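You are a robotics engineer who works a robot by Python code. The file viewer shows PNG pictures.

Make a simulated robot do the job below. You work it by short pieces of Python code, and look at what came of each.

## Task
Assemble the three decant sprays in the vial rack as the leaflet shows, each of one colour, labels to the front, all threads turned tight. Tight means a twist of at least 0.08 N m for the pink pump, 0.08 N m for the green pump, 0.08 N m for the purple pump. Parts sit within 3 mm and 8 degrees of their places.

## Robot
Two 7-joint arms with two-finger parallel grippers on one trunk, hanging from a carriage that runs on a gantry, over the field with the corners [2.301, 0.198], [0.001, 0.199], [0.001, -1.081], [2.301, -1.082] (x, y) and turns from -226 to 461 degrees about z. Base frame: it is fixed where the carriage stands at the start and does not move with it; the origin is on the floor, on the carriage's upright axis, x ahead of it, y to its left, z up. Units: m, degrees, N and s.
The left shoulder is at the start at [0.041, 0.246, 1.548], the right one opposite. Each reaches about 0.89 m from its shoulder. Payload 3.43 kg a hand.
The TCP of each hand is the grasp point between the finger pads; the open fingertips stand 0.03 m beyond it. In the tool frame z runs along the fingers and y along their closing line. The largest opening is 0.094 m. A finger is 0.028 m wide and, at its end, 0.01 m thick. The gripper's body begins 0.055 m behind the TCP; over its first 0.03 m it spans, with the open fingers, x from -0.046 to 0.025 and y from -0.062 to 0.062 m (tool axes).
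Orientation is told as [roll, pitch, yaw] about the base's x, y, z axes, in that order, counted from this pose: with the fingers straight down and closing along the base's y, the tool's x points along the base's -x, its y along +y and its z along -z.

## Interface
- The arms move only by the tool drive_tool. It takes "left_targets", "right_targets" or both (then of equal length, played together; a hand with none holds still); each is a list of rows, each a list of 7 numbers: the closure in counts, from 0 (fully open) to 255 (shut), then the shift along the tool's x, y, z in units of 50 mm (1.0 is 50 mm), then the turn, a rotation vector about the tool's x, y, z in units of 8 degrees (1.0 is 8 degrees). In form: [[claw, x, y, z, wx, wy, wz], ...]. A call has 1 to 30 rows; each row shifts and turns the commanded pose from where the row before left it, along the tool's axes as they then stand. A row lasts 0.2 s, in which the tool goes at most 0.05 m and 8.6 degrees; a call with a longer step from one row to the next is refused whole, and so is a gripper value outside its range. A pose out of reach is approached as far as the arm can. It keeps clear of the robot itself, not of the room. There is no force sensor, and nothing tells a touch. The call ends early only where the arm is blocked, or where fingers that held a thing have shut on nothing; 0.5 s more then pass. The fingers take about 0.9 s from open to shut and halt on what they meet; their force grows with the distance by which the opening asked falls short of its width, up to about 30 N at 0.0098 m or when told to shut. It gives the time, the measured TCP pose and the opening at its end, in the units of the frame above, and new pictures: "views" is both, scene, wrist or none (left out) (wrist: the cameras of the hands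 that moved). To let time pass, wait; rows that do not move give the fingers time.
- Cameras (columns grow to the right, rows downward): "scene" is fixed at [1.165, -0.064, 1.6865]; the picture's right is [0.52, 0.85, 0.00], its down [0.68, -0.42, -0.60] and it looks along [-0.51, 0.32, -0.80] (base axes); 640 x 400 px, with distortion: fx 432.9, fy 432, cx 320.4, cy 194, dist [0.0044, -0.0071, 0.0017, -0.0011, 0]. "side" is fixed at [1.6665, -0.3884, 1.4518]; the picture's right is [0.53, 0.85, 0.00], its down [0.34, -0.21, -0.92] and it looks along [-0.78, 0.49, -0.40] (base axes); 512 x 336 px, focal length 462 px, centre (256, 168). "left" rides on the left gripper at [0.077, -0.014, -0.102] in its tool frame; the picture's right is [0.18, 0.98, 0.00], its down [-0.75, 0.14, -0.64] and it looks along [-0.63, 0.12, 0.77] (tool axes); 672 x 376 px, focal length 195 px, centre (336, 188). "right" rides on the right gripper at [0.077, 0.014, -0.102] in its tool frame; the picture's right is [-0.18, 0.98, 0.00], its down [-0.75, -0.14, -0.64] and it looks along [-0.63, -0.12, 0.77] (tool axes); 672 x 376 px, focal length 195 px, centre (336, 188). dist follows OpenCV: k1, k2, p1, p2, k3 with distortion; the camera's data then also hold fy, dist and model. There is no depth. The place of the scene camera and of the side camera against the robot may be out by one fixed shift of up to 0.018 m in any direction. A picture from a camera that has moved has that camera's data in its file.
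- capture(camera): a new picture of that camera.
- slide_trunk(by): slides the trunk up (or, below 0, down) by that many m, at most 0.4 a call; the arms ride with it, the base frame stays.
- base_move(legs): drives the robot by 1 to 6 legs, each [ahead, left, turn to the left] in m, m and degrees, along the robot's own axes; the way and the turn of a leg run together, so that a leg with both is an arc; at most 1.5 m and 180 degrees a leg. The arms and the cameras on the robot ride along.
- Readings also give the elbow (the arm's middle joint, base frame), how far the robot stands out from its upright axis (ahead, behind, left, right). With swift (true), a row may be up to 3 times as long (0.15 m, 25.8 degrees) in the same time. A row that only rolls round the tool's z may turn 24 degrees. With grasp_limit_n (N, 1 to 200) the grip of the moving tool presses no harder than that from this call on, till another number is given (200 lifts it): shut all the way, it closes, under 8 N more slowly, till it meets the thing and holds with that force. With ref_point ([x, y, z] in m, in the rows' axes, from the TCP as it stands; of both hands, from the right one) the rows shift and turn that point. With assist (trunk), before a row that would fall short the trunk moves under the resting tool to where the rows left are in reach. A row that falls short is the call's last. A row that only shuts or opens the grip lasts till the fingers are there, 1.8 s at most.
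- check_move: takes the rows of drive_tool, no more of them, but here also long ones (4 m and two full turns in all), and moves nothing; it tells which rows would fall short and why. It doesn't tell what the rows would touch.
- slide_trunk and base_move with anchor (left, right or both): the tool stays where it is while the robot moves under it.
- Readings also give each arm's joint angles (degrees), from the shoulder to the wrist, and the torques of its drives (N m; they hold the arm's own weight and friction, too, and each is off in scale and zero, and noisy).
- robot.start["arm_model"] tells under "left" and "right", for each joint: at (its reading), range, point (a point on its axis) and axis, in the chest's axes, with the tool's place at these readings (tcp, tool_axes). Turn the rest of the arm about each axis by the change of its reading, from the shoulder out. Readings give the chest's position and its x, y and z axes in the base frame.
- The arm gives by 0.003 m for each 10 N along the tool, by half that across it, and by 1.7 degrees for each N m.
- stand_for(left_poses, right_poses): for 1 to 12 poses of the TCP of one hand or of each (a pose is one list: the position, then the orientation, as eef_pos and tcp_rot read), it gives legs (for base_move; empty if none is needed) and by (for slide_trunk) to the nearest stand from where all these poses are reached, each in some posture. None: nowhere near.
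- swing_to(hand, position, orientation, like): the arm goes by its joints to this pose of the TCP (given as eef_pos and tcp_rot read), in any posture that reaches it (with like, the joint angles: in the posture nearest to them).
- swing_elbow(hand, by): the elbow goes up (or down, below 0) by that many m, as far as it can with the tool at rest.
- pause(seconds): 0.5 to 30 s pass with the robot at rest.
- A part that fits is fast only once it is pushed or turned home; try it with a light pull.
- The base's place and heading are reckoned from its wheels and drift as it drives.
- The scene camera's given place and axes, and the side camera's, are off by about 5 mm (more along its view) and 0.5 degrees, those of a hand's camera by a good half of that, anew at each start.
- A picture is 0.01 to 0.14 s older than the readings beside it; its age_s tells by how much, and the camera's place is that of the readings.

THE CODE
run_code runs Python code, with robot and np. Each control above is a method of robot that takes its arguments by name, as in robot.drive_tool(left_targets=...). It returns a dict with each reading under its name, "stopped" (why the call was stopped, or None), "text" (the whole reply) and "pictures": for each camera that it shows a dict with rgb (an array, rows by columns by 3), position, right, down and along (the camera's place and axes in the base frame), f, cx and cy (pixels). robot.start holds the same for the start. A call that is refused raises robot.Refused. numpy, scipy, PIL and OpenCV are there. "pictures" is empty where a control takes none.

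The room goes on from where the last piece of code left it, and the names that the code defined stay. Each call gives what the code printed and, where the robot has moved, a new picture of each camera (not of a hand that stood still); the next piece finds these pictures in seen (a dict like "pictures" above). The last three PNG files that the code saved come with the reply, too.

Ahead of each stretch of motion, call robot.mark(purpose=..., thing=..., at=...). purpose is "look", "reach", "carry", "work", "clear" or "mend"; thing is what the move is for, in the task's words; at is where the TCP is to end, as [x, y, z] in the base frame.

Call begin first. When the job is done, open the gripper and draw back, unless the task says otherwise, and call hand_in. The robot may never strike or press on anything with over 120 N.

Request:
begin()

```text
The code runs in /workdir/runs/start0.
time: 0.0
left_eef_pos: [0.2553, 0.1946, 1.106]
left_tcp_rot: [0.0, 0.0, 0.1]
left_gripper_width: 0.0936
left_joint angles: [-28.2, 7.0, -12.3, 133.6, 0.9, -104.6, 13.3]
left_joint torques: [0.87, -0.21, 0.16, 9.09, -0.08, -0.08, 0.02]
left_elbow: [-0.0904, 0.2788, 1.236]
right_eef_pos: [0.4615, -0.0534, 1.0705]
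right_tcp_rot: [0.0, 0.0, 0.0]
right_gripper_width: 0.0941
right_joint angles: [11.4, -4.3, -26.5, 88.7, 6.9, -100.9, 20.0]
right_joint torques: [14.15, -4.87, 0.95, 7.76, 0.08, -0.09, 0.16]
right_elbow: [0.1356, -0.2053, 1.2237]
trunk travel left (down, up): [-0.781, 0.0]
robot x, y, heading: [0.001, -0.0025, -0.1]
stands out: [0.509, 0.163, 0.341, 0.308]
chest position: [0.001, 0.001, 1.5483]
chest axes: [[1.0, 0.0, 0.0], [0.0, 1.0, 0.0], [0.0, 0.0, 1.0]]
at 0 s; pictures: scene, right, left, side
```

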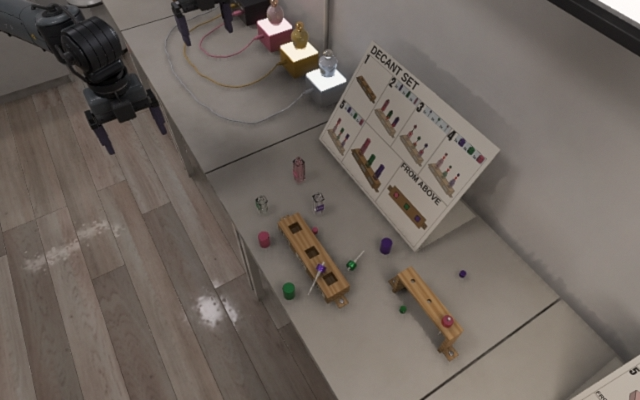

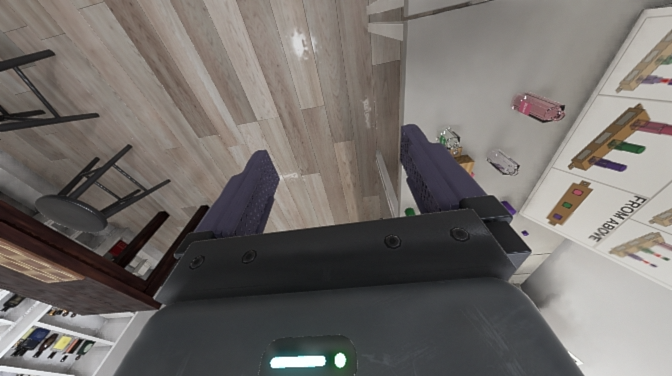

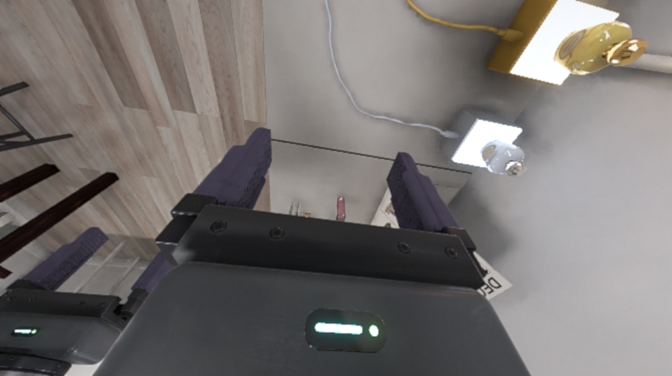

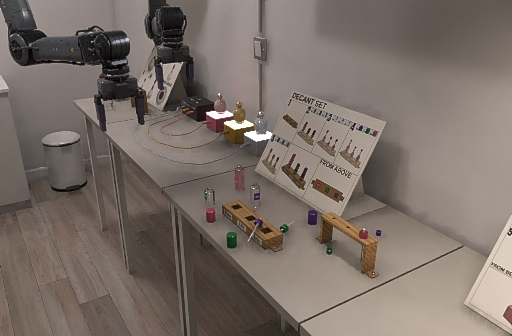

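```python
from PIL import Image
import cv2, json, os
print(os.getcwd(), os.listdir('.'))
st=robot.start
print({k:(v if k not in('pictures','text') else None) for k,v in st.items()})
for k,p in st['pictures'].items():
    print(k,{a:(b if a!='rgb' else b.shape) for a,b in p.items()})
def crop(p,box,s,name):
    im=p['rgb'] if isinstance(p,dict) else p
    x0,y0,x1,y1=box
    c=cv2.resize(np.asarray(im)[y0:y1,x0:x1],None,fx=s,fy=s,interpolation=cv2.INTER_CUBIC)
    Image.fromarray(c).save(name)
P=st['pictures']
crop(P['scene'],(310,30,510,260),5,'a.png')
crop(P['scene'],(240,140,490,370),5,'b.png')
crop(P['side'],(190,80,400,290),5,'c.png')
```

```text
/workdir/runs/start0 ['now.json', '.link', '.new', '.mark', '.shown', 'printed.txt', 'pics']
{'stopped': None, 'text': None, 'time': 0.0, 'left_eef_pos': [0.2553, 0.1946, 1.106], 'left_tcp_rot': [0.0, 0.0, 0.1], 'left_gripper_width': 0.0936, 'left_joint angles': [-28.2, 7.0, -12.3, 133.6, 0.9, -104.6, 13.3], 'left_joint torques': [0.87, -0.21, 0.16, 9.09, -0.08, -0.08, 0.02], 'left_elbow': [-0.0904, 0.2788, 1.236], 'right_eef_pos': [0.4615, -0.0534, 1.0705], 'right_tcp_rot': [0.0, 0.0, 0.0], 'right_gripper_width': 0.0941, 'right_joint angles': [11.4, -4.3, -26.5, 88.7, 6.9, -100.9, 20.0], 'right_joint torques': [14.15, -4.87, 0.95, 7.76, 0.08, -0.09, 0.16], 'right_elbow': [0.1356, -0.2053, 1.2237], 'trunk travel left (down, up)': [-0.781, 0.0], 'robot x, y, heading': [0.001, -0.0025, -0.1], 'stands out': [0.509, 0.163, 0.341, 0.308], 'chest position': [0.001, 0.001, 1.5483], 'chest axes': [[1.0, 0.0, 0.0], [0.0, 1.0, 0.0], [0.0, 0.0, 1.0]], 'pictures': None, 'arm_model': {'left': {'at': [-28.21, 7.0, -12.34, 133.61, 0.87, -104.62, 13.33], 'range': [[-66.0, 170.0], [-23.0, 147.0], [-147.0, 147.0], [2.0, 144.0], [-84.0, 84.0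], [-115.0, 115.0], [-172.0, 172.0]], 'point': [[0.04, 0.1732, 0.0], [0.04, 0.2462, 0.0], [-0.0077, 0.2586, -0.0889], [-0.0924, 0.2808, -0.3115], [0.1808, 0.2117, -0.2703], [0.2544, 0.1943, -0.2506], [0.2543, 0.1943, -0.3056]], 'axis': [[0.0, -1.0, 0.0], [0.8812, 0.0, -0.4727], [0.4692, -0.1218, 0.8747], [-0.2446, -0.9696, -0.0038], [-0.2455, 0.0581, 0.9677], [-0.2304, -0.9731, 0.0], [0.0001, 0.0, 1.0]], 'slides': [False, False, False, False, False, False, False], 'tcp': [0.2543, 0.1943, -0.4406], 'tool_axes': [[-1.0, -0.0001, 0.0001], [-0.0001, 1.0, 0.0], [-0.0001, 0.0, -1.0]]}, 'right': {'at': [11.4, -4.27, -26.46, 88.74, 6.91, -100.92, 19.95], 'range': [[-66.0, 170.0], [-23.0, 147.0], [-147.0, 147.0], [2.0, 144.0], [-84.0, 84.0], [-115.0, 115.0], [-172.0, 172.0]], 'point': [[0.04, -0.1732, 0.0], [0.04, -0.2462, 0.0], [0.06, -0.2386, -0.0993], [0.134, -0.2071, -0.3246], [0.3873, -0.0789, -0.3021], [0.4595, -0.0527, -0.2873], [0.4594, -0.0527, -0.3423]], 'axis': [[0.0, -1.0, 0.0], [-0.9803, 0.0, -0.1977], [0.1972, 0.0744, -0.9775], [0.4499, -0.8928, 0.0228], [0.178, 0.0646, -0.9819], [0.3413, -0.94, 0.0], [0.0, 0.0, -1.0]], 'slides': [False, False, False, False, False, False, False], 'tcp': [0.4594, -0.0527, -0.4773], 'tool_axes': [[-1.0, 0.0, 0.0], [0.0, 1.0, 0.0], [0.0, 0.0, -1.0]]}}}
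scene {'position': array([ 1.165 , -0.064 ,  1.6865]), 'right': array([0.5245, 0.8514, 0.    ]), 'down': array([ 0.6799, -0.4189, -0.6019]), 'along': array([-0.5124,  0.3157, -0.7986]), 'f': 432.9, 'cx': 320.4, 'cy': 194.0, 'fy': 432.0, 'dist': array([ 0.0044, -0.0071,  0.0017, -0.0011,  0.    ]), 'model': 'radial', 'age_s': 0.098, 'rgb': (400, 640, 3)}
right {'position': array([ 0.3825, -0.0401,  1.1719]), 'right': array([1.833e-01, 9.830e-01, 1.000e-04]), 'down': array([ 0.7539, -0.1406,  0.6417]), 'along': array([ 0.6308, -0.1176, -0.7669]), 'f': 194.7, 'cx': 336.0, 'cy': 188.0, 'age_s': 0.1, 'rgb': (376, 672, 3)}
left {'position': array([0.1776, 0.1815, 1.2089]), 'right': array([-1.840e-01,  9.829e-01,  5.000e-04]), 'down': array([0.754 , 0.1408, 0.6416]), 'along': array([ 0.6305,  0.1185, -0.767 ]), 'f': 194.7, 'cx': 336.0, 'cy': 188.0, 'age_s': 0.106, 'rgb': (376, 672, 3)}
side {'position': array([ 1.6665, -0.3884,  1.4518]), 'right': array([0.5303, 0.8478, 0.    ]), 'down': array([ 0.3408, -0.2132, -0.9157]), 'along': array([-0.7763,  0.4856, -0.402 ]), 'f': 461.6, 'cx': 256.0, 'cy': 168.0, 'age_s': 0.115, 'rgb': (336, 512, 3)}
at 0 s; pictures: a.png, b.png, c.png
```

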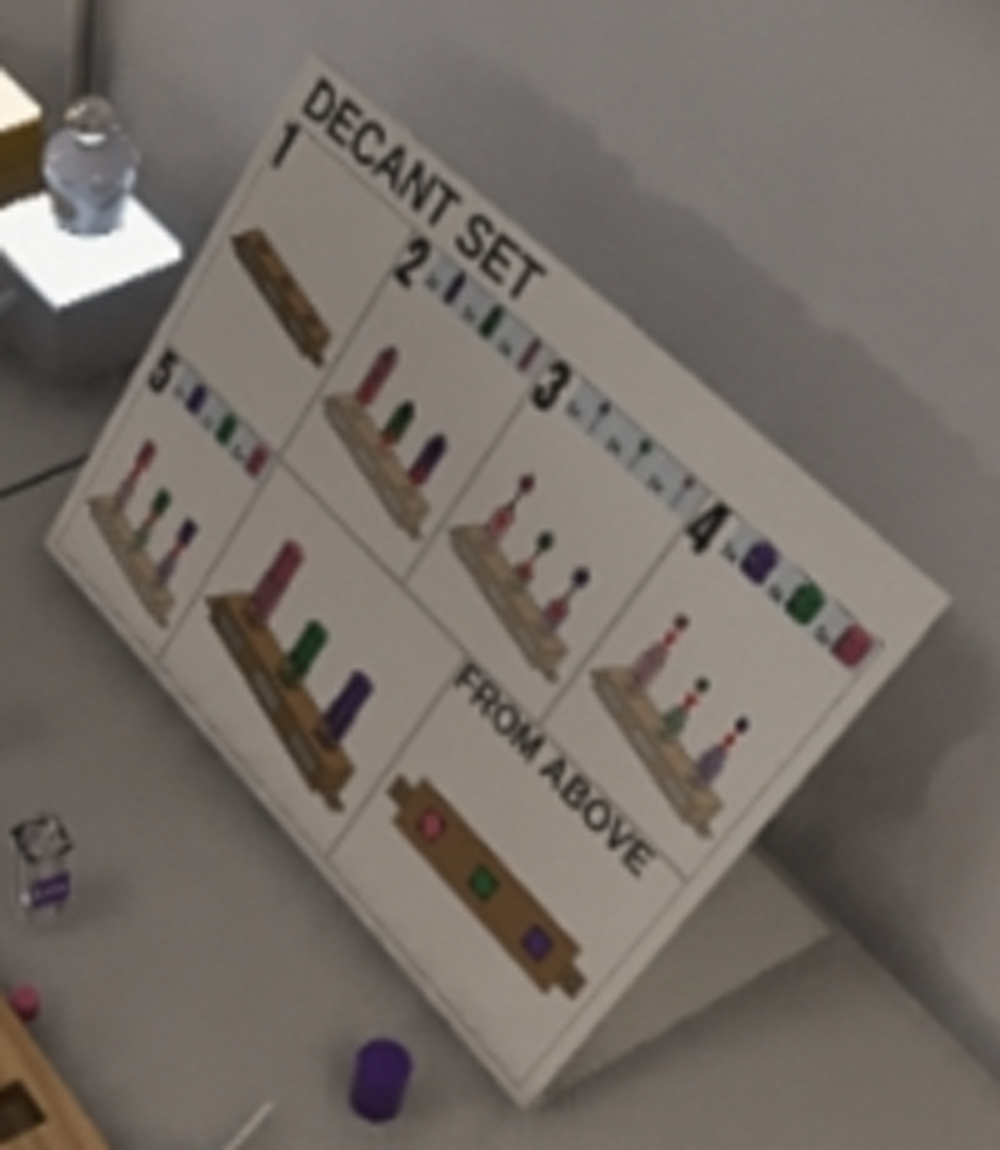

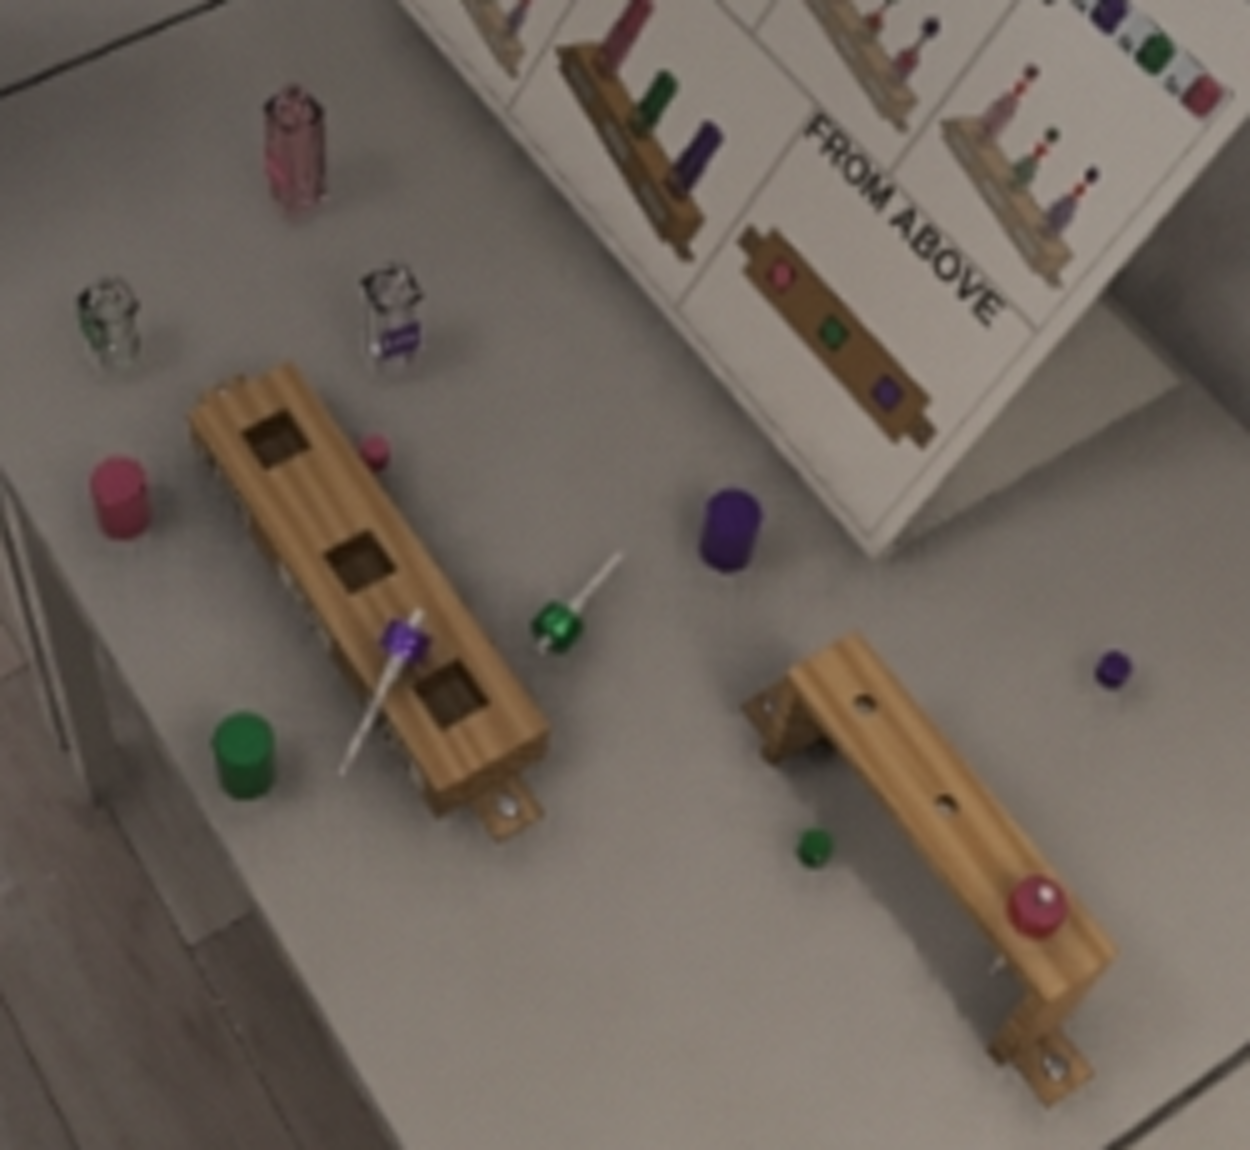

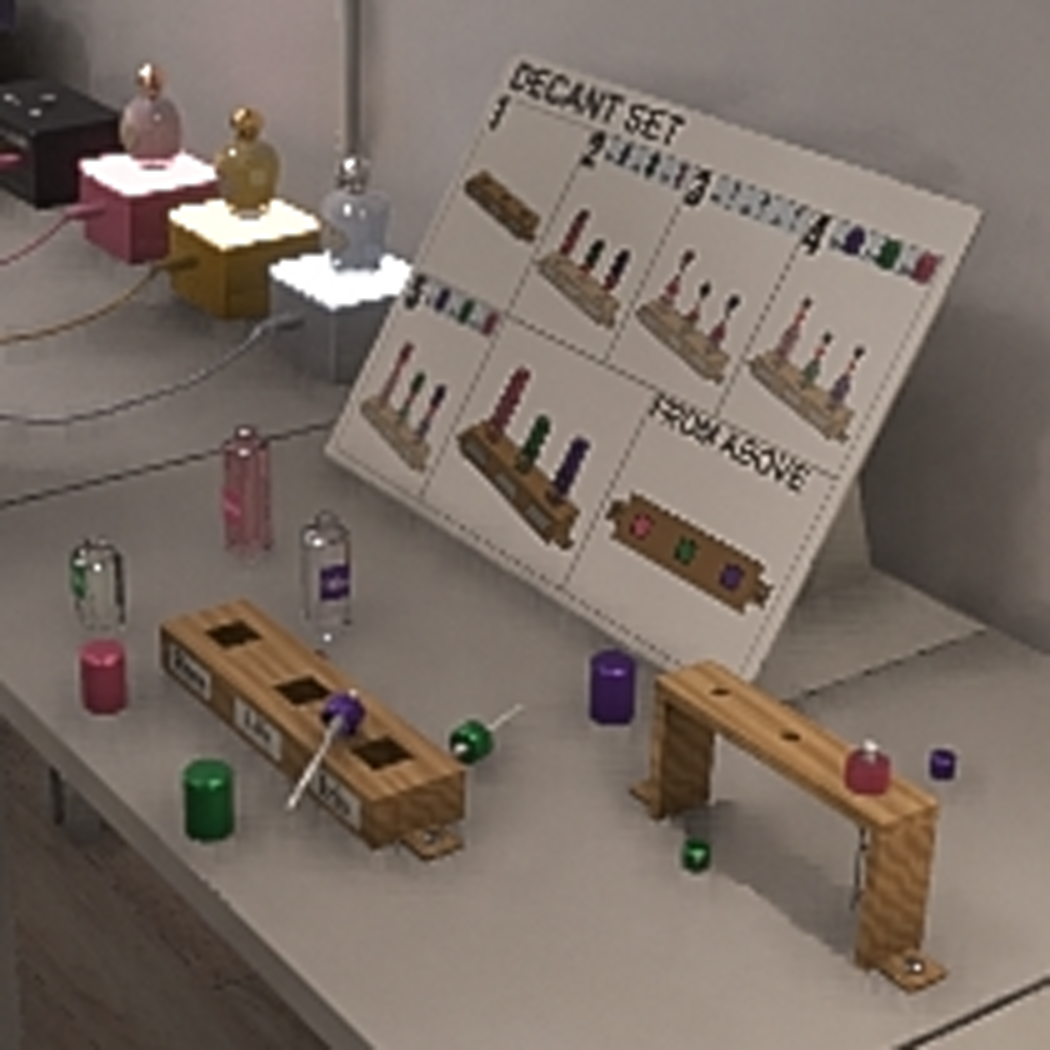

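```python
crop(P['right'],(400,0,672,290),4,'a.png')
crop(P['left'],(260,170,420,240),6,'b.png')
import time
ims=[robot.capture(camera='scene') for i in range(3)]
print(ims[0].keys())
a=[i['pictures']['scene']['rgb'].astype(float) for i in ims]
print(np.std(a[0]-a[1]),np.std(a[0]-P['scene']['rgb']))
print(os.listdir('pics'))
print([m for m in dir(robot) if not m.startswith('_')])
```

```text
dict_keys(['stopped', 'text', 'taken', 'pictures'])
1.0834228927566032 1.0841693581244964
['001_scene.png', '001_right.png', '000_scene.png', '000_left.json', '001_right.json', '000_left.png', '002_scene.png', '000_scene.json', '001_side.png', '001_side.json', '003_scene.json', '003_scene.png', '000_right.png', '001_left.png', '001_left.json', '004_scene.json', '002_scene.json', '000_side.json', '004_scene.png', '001_scene.json', '000_right.json', '000_side.png']
['Refused', 'start']
at 0 s; pictures: a.png, b.png
```

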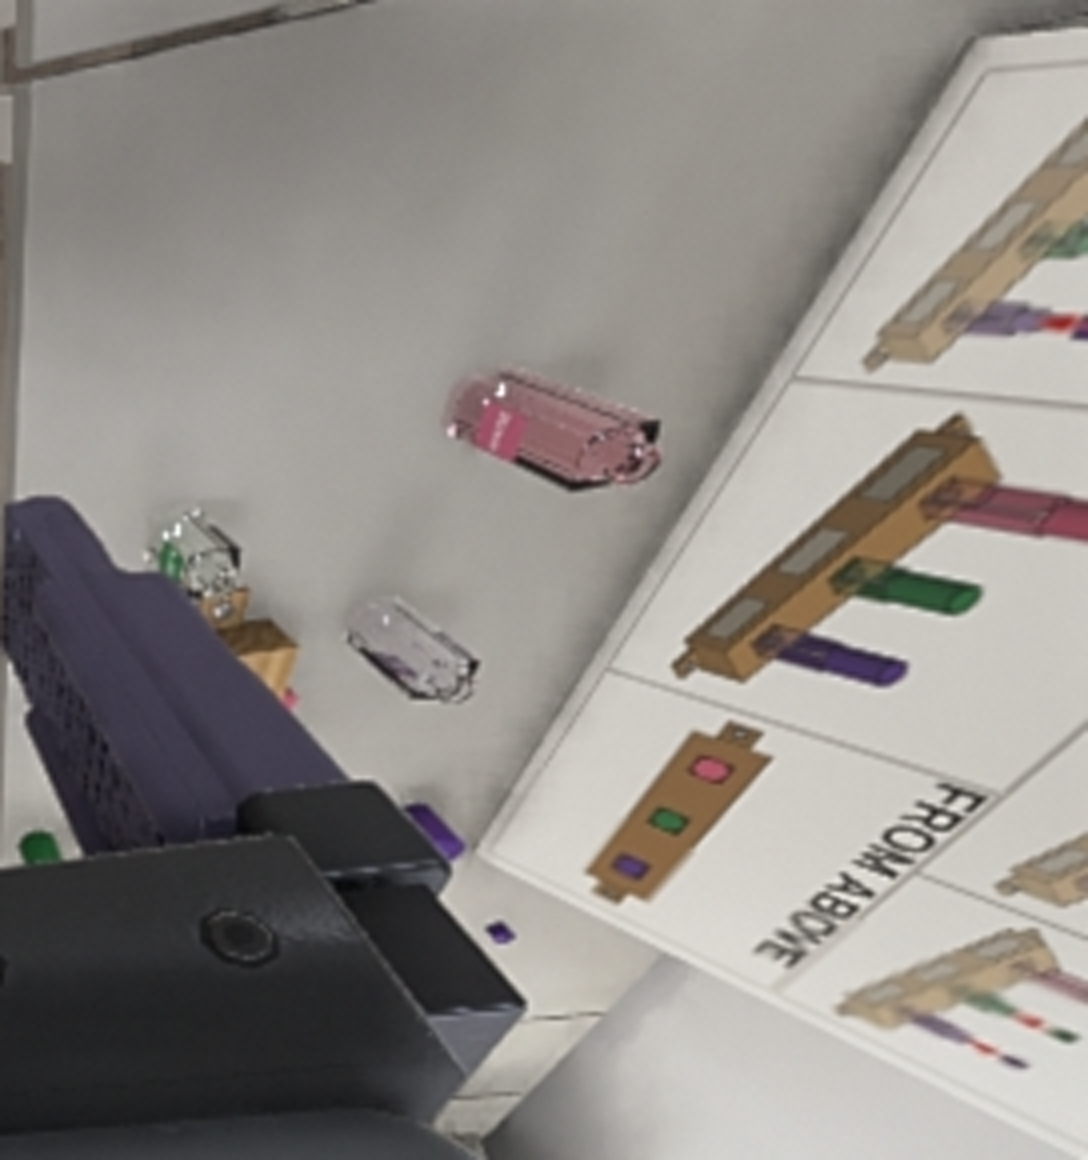

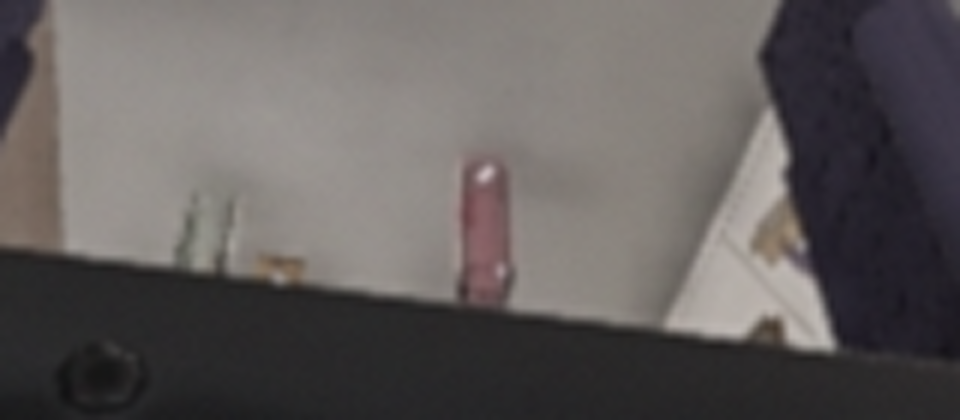

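```python
from PIL import ImageDraw
from scipy.spatial.transform import Rotation as Rot
from scipy.optimize import least_squares
np.set_printoptions(precision=4,suppress=True,linewidth=160)
def cap(cam,n=4):
    ps=[robot.capture(camera=cam)['pictures'][cam] for i in range(n)]
    p=dict(ps[-1]); p['rgb']=np.mean([q['rgb'].astype(np.float32) for q in ps],axis=0)
    return p
def camR(p): 
    R=np.array([p['right'],p['down'],p['along']],float)
    u,s,vt=np.linalg.svd(R); return u@vt
def proj(p,X):
    X=np.atleast_2d(np.asarray(X,float)); c=(X-p['position'])@camR(p).T
    x=c[:,0]/c[:,2]; y=c[:,1]/c[:,2]
    if 'dist' in p:
        k1,k2,p1,p2,k3=p['dist']; r2=x*x+y*y; g=1+k1*r2+k2*r2**2+k3*r2**3
        x,y=x*g+2*p1*x*y+p2*(r2+2*x*x), y*g+p1*(r2+2*y*y)+2*p2*x*y
    o=np.stack([p['f']*x+p['cx'],p.get('fy',p['f'])*y+p['cy']],1)
    return o
def ray(p,uv):
    x=(uv[0]-p['cx'])/p['f']; y=(uv[1]-p['cy'])/p.get('fy',p['f'])
    if 'dist' in p:
        x,y=cv2.undistortPoints(np.array([[[x,y]]],float),np.eye(3),np.array(p['dist'],float))[0,0]
    d=camR(p).T@np.array([x,y,1.]); return d/np.linalg.norm(d)
def onz(p,uv,z):
    d=ray(p,uv); return p['position']+d*(z-p['position'][2])/d[2]
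def tri(obs):
    A=np.zeros((3,3));b=np.zeros(3)
    for p,uv in obs:
        d=ray(p,uv);M=np.eye(3)-np.outer(d,d);A+=M;b+=M@p['position']
    X=np.linalg.solve(A,b)
    return X,[np.round(proj(p,X)[0]-uv,1) for p,uv in obs]
def view(p,box,s,name=None,pts=None,lines=None,gamma=1.0,step=10,grid=False):
    # pixel coordinate convention: pixel i covers [i,i+1]
    im=np.asarray(p['rgb'],np.float32); x0,y0,x1,y1=[int(v) for v in box]
    x0=max(x0,0);y0=max(y0,0);x1=min(x1,im.shape[1]);y1=min(y1,im.shape[0])
    c=cv2.resize(im[y0:y1,x0:x1],None,fx=s,fy=s,interpolation=cv2.INTER_CUBIC)
    c=(255*(np.clip(c,0,255)/255)**gamma).astype(np.uint8)
    I=Image.fromarray(c);D=ImageDraw.Draw(I)
    for x in range((x0//step+1)*step,x1,step):
        D.line([((x-x0)*s,0),((x-x0)*s,8)],fill=(255,255,0));D.text(((x-x0)*s+2,8),str(x),fill=(255,255,0))
        if grid:
            for y in range((y0//step+1)*step,y1,step):
                D.ellipse([(x-x0)*s-1,(y-y0)*s-1,(x-x0)*s+1,(y-y0)*s+1],fill=(0,255,255))
    for y in range((y0//step+1)*step,y1,step):
        D.line([(0,(y-y0)*s),(8,(y-y0)*s)],fill=(255,255,0));D.text((10,(y-y0)*s-4),str(y),fill=(255,255,0))
    if pts is not None:
        for u,v in pts:
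            a,b=(u-x0)*s,(v-y0)*s; D.line([(a-5,b),(a+5,b)],fill=(0,255,255));D.line([(a,b-5),(a,b+5)],fill=(0,255,255))
    if lines is not None:
        for L in lines:
            D.line([((u-x0)*s,(v-y0)*s) for u,v in L],fill=(0,255,255))
    if name: I.save(name)
    return I
S0={c:cap(c,8) for c in('scene','side','left','right')}
view(S0['scene'],(245,150,375,315),8,'a.png',gamma=.8,grid=True)
view(S0['side'],(195,155,305,260),10,'b.png',gamma=.8,grid=True)
view(S0['right'],(395,80,585,250),6,'c.png',gamma=1,grid=True)
```

```text
at 0 s; pictures: a.png, b.png, c.png
```

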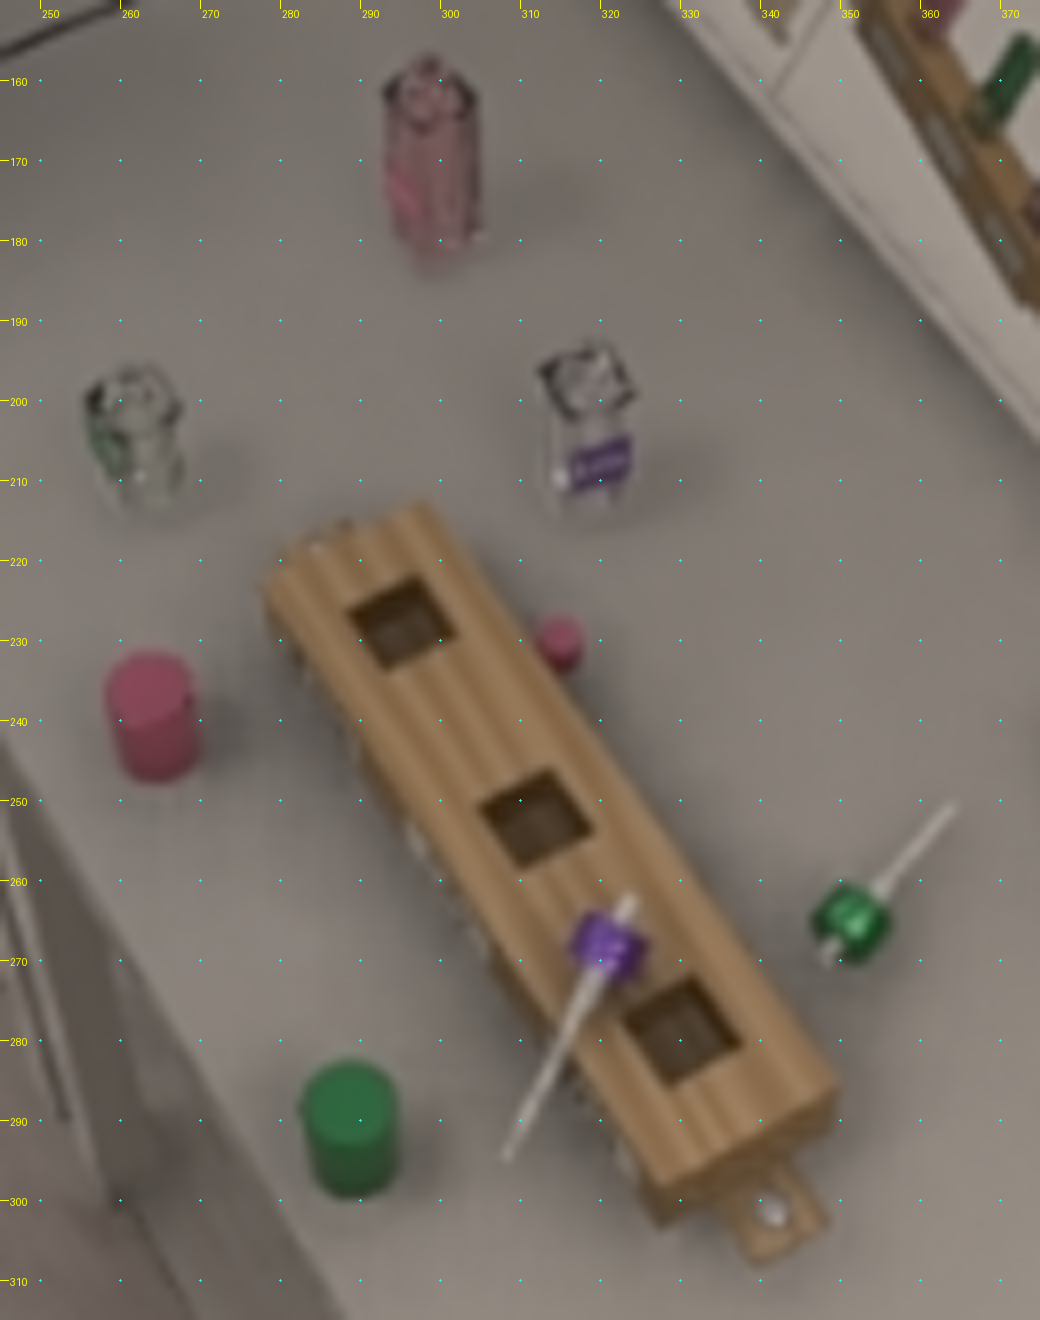

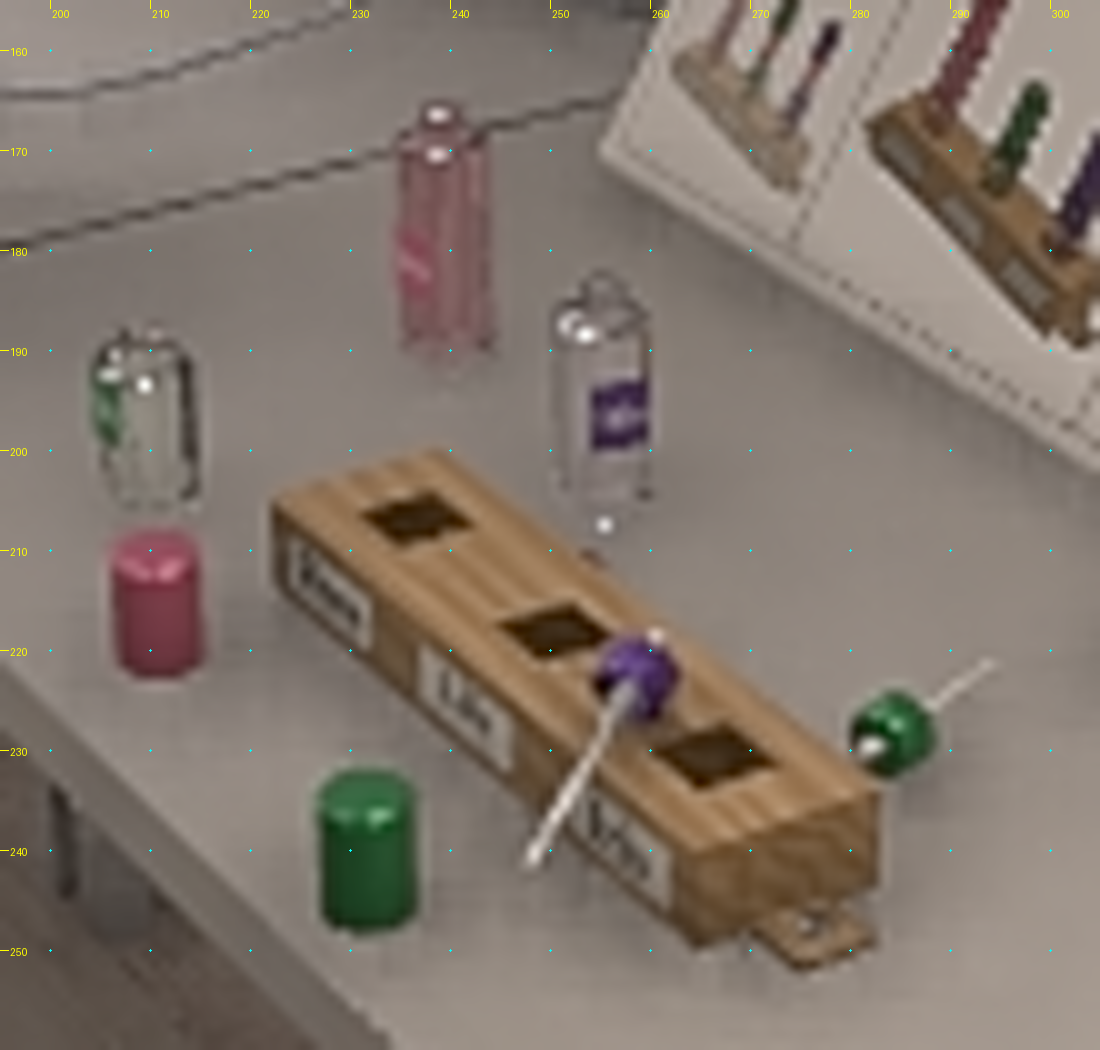

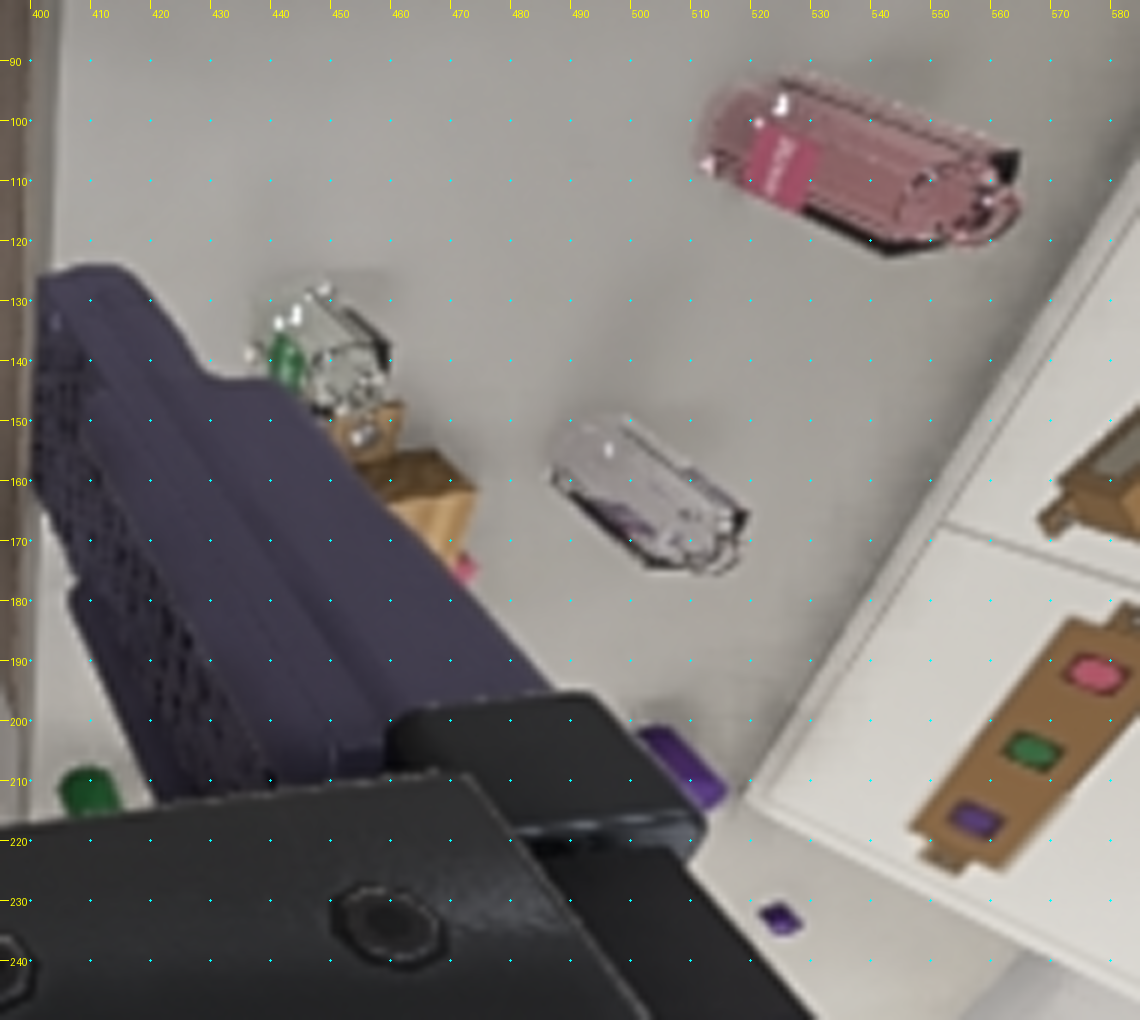

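```python
view(S0['scene'],(370,225,480,370),8,'a.png',gamma=.8,grid=True)
view(S0['side'],(300,195,400,290),10,'b.png',gamma=.8,grid=True)
sc,sd,rt,lt=S0['scene'],S0['side'],S0['right'],S0['left']
def A(x,y): return (245+x/8,150+y/8)
def B(x,y): return (195+x/10,155+y/10)
def C(x,y): return (395+x/6,80+y/6)
pts={'sock1':[(sc,A(402,622)),(sd,B(418,518))],
'sock2':[(sc,A(537,818)),(sd,B(558,631))],
'sock3':[(sc,A(682,1031)),(sd,B(713,756))],
'screwR':[(sc,A(772,1212)),(sd,B(810,922))],
'rackFR':[(sc,A(664,1186)),(sd,B(694,853))],
'rackBR':[(sc,A(838,1088)),(sd,B(880,790))],
'rackFL':[(sc,A(262,582)),(sd,B(272,497))],
'rackBL':[(sc,A(424,500)),(sd,B(438,450)),(rt,C(476,490))],
'gcap top':[(sc,A(350,1105)),(sd,B(367,795))],
'pcap top':[(sc,A(150,690)),(sd,B(156,556))],
'gpump':[(sc,A(852,922)),(sd,B(893,733))],
'gtip':[(sc,A(955,804)),(sd,B(997,662))],
'vpump':[(sc,A(609,947)),(sd,B(638,680))],
'vtip':[(sc,A(505,1160)),(sd,B(530,865))],
'pinkneck':[(sc,A(430,75)),(sd,B(438,112)),(rt,C(985,215))],
'purpneck':[(sc,A(587,365)),(sd,B(602,282)),(rt,C(716,553))],
}
for k,v in pts.items(): print(k,*tri(v))
```

```text
sock1 [0.6695 0.172  0.8313] [array([-0.1, -0. ]), array([0.1, 0. ])]
sock2 [0.7465 0.1714 0.8327] [array([-0.3, -0. ]), array([0.2, 0. ])]
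sock3 [0.8233 0.1707 0.8338] [array([-0.3, -0. ]), array([ 0.2, -0. ])]
screwR [0.8711 0.1688 0.8114] [array([-0.4, -0. ]), array([ 0.4, -0. ])]
rackFR [0.8575 0.1431 0.8328] [array([-0.4, -0. ]), array([0.4, 0. ])]
rackBR [0.859  0.1972 0.8339] [array([-0.2, -0. ]), array([ 0.2, -0. ])]
rackFL [0.635  0.1441 0.8302] [array([-0.1, -0. ]), array([0.1, 0. ])]
rackBL [0.6406 0.1959 0.8358] [array([-0.2,  1. ]), array([ 0.3, -0.8]), array([ 0.1, -0.6])]
gcap top [0.7967 0.0844 0.8367] [array([-0.1, -0. ]), array([0.1, 0. ])]
pcap top [0.6524 0.0986 0.8327] [array([-0.1, -0. ]), array([0.1, 0. ])]
gpump [0.8125 0.2346 0.8147] [array([-0.2, -0. ]), array([ 0.2, -0. ])]
gtip [0.7963 0.281  0.8139] [array([-0.3, -0. ]), array([ 0.2, -0. ])]
vpump [0.7967 0.1645 0.8448] [array([-0.1, -0. ]), array([0.1, 0. ])]
vtip [0.8255 0.1143 0.8217] [array([-0.1, -0. ]), array([0.1, 0. ])]
pinkneck [0.5384 0.2576 0.8903] [array([-0.8,  1.3]), array([ 0.7, -0.8]), array([ 0.8, -1.1])]
purpneck [0.6478 0.2472 0.8772] [array([-0.7,  0.6]), array([ 0.3, -0.1]), array([ 0.9, -0.1])]
at 0 s; pictures: a.png, b.png
```

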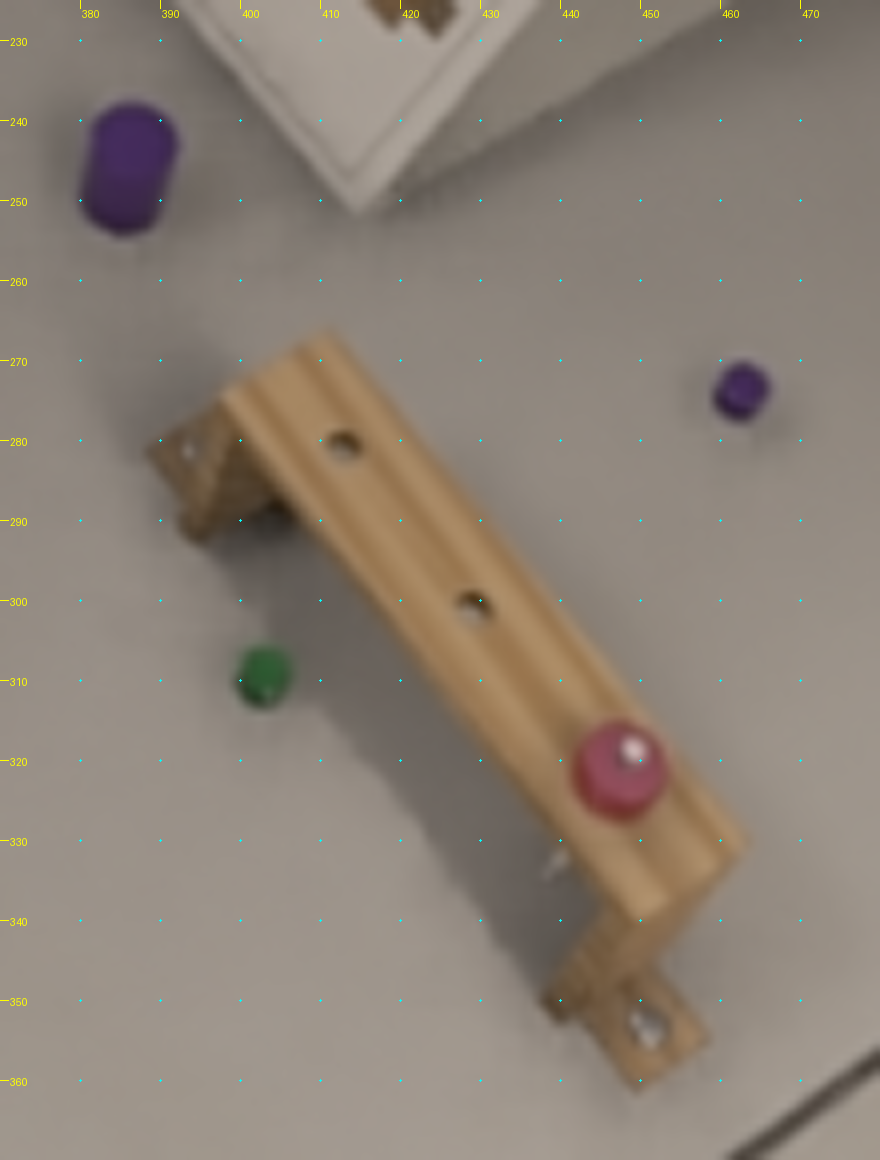

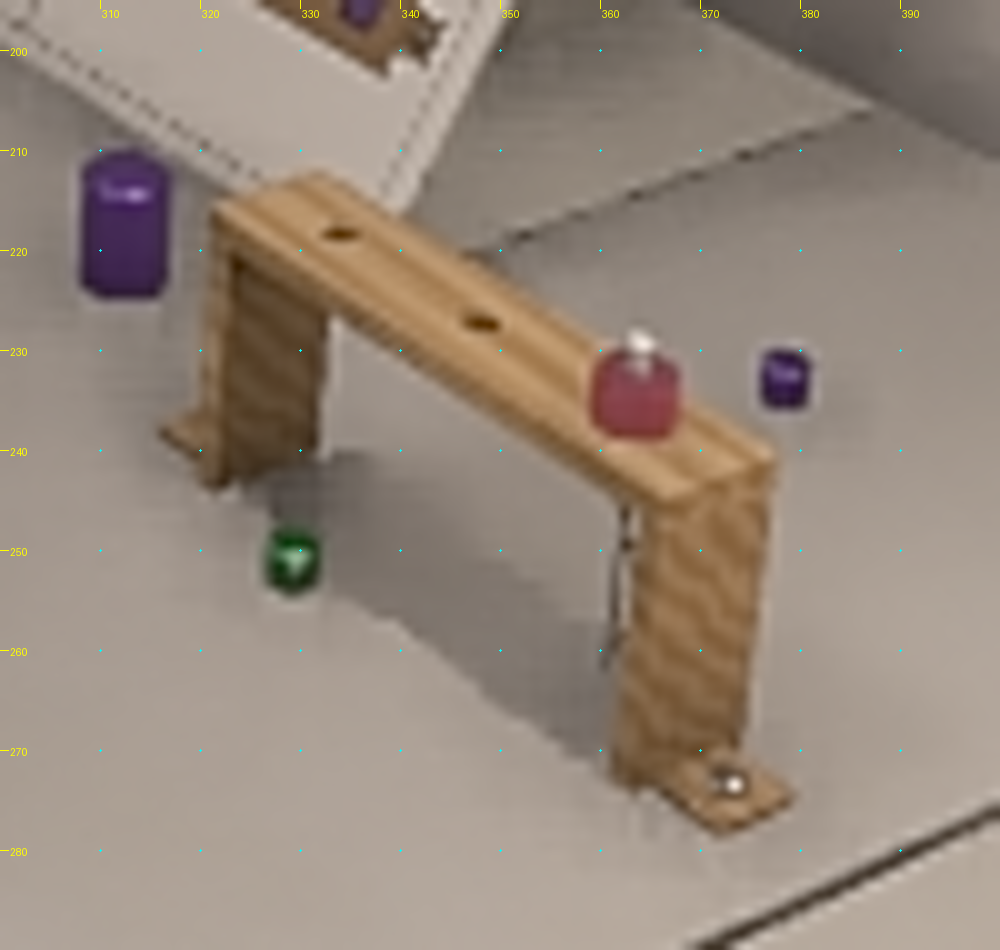

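```python
def A2(x,y): return (370+x/8,225+y/8)
def B2(x,y): return (300+x/10,195+y/10)
pts.update({'hole1':[(sc,A2(344,446)),(sd,B2(341,234))],
'hole2':[(sc,A2(474,607)),(sd,B2(482,323))],
'pstem':[(sc,A2(634,748)),(sd,B2(641,338))],
'stFL':[(sc,A2(222,393)),(sd,B2(212,206))],
'stBL':[(sc,A2(331,328)),(sd,B2(320,171))],
'stFR':[(sc,A2(648,924)),(sd,B2(672,502))],
'stBR':[(sc,A2(752,841)),(sd,B2(778,459))],
'stscrewR':[(sc,A2(648,1025)),(sd,B2(729,779))],
'vcap mid':[(sc,A2(129,169)),(sd,B2(126,224))],
'vhead':[(sc,A2(741,392)),(sd,B2(785,380)),(rt,C(781,918))],
'ghead':[(sc,A2(264,678)),(sd,B2(293,561))],
'leafBR':[(sc,A2(358,212)),(rt,C(742,800))],
'leafBL':[(sc,(310+45/5,30+545/5)),(sd,B(597,155))],
'leafTL':[(sc,(310+312/5,30+55/5)),(sd,(190+517/5,80+52/5))],
'leafTR':[(sc,(310+952/5,30+598/5)),(sd,(190+983/5,80+210/5))],
})
for k,v in list(pts.items())[16:]: print(k,*tri(v))
print('phead',onz(sc,A(561,645),0.812))
view(sc,(60,10,190,170),7,'a.png',gamma=.55,grid=True)
view(sd,(80,0,210,140),8,'b.png',gamma=.55,grid=True)
view(rt,(160,110,540,290),3,'c.png',gamma=.6,step=20)
```

```text
hole1 [0.9347 0.2956 0.8858] [array([-0.5, -0. ]), array([ 0.4, -0. ])]
hole2 [0.9849 0.2953 0.8864] [array([-0.4, -0. ]), array([ 0.4, -0. ])]
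pstem [1.0358 0.2942 0.9088] [array([-0.5, -0. ]), array([ 0.4, -0.1])]
stFL [0.9066 0.2785 0.8853] [array([-0.6, -0. ]), array([ 0.5, -0. ])]
stBL [0.9064 0.3138 0.8847] [array([-0.7,  0. ]), array([ 0.6, -0.1])]
stFR [1.0652 0.2784 0.8871] [array([-0.7, -0. ]), array([ 0.6, -0.1])]
stBR [1.0632 0.3131 0.8853] [array([-0.7, -0. ]), array([ 0.6, -0.1])]
stscrewR [1.0755 0.2943 0.8131] [array([-0.1, -0. ]), array([ 0.1, -0. ])]
vcap mid [0.8162 0.3269 0.8215] [array([-0.4,  0. ]), array([ 0.3, -0. ])]
vhead [0.9583 0.4328 0.8107] [array([-0.7,  0.3]), array([0.2, 0.3]), array([0.8, 0.2])]
ghead [0.9546 0.2691 0.8118] [array([-0.3, -0. ]), array([ 0.2, -0. ])]
leafBR [0.8593 0.3781 0.8108] [array([-0.4,  0.7]), array([1. , 0.1])]
leafBL [0.4275 0.3835 0.8015] [array([-0.7, -0. ]), array([0.5, 0. ])]
leafTL [0.4287 0.5379 1.0633] [array([-0.8,  0.1]), array([ 0.6, -0.1])]
leafTR [0.8601 0.5276 1.0725] [array([-1.6,  0.2]), array([ 1.1, -0.3])]
phead [0.6903 0.2138 0.812 ]
at 0 s; pictures: a.png, b.png, c.png
```

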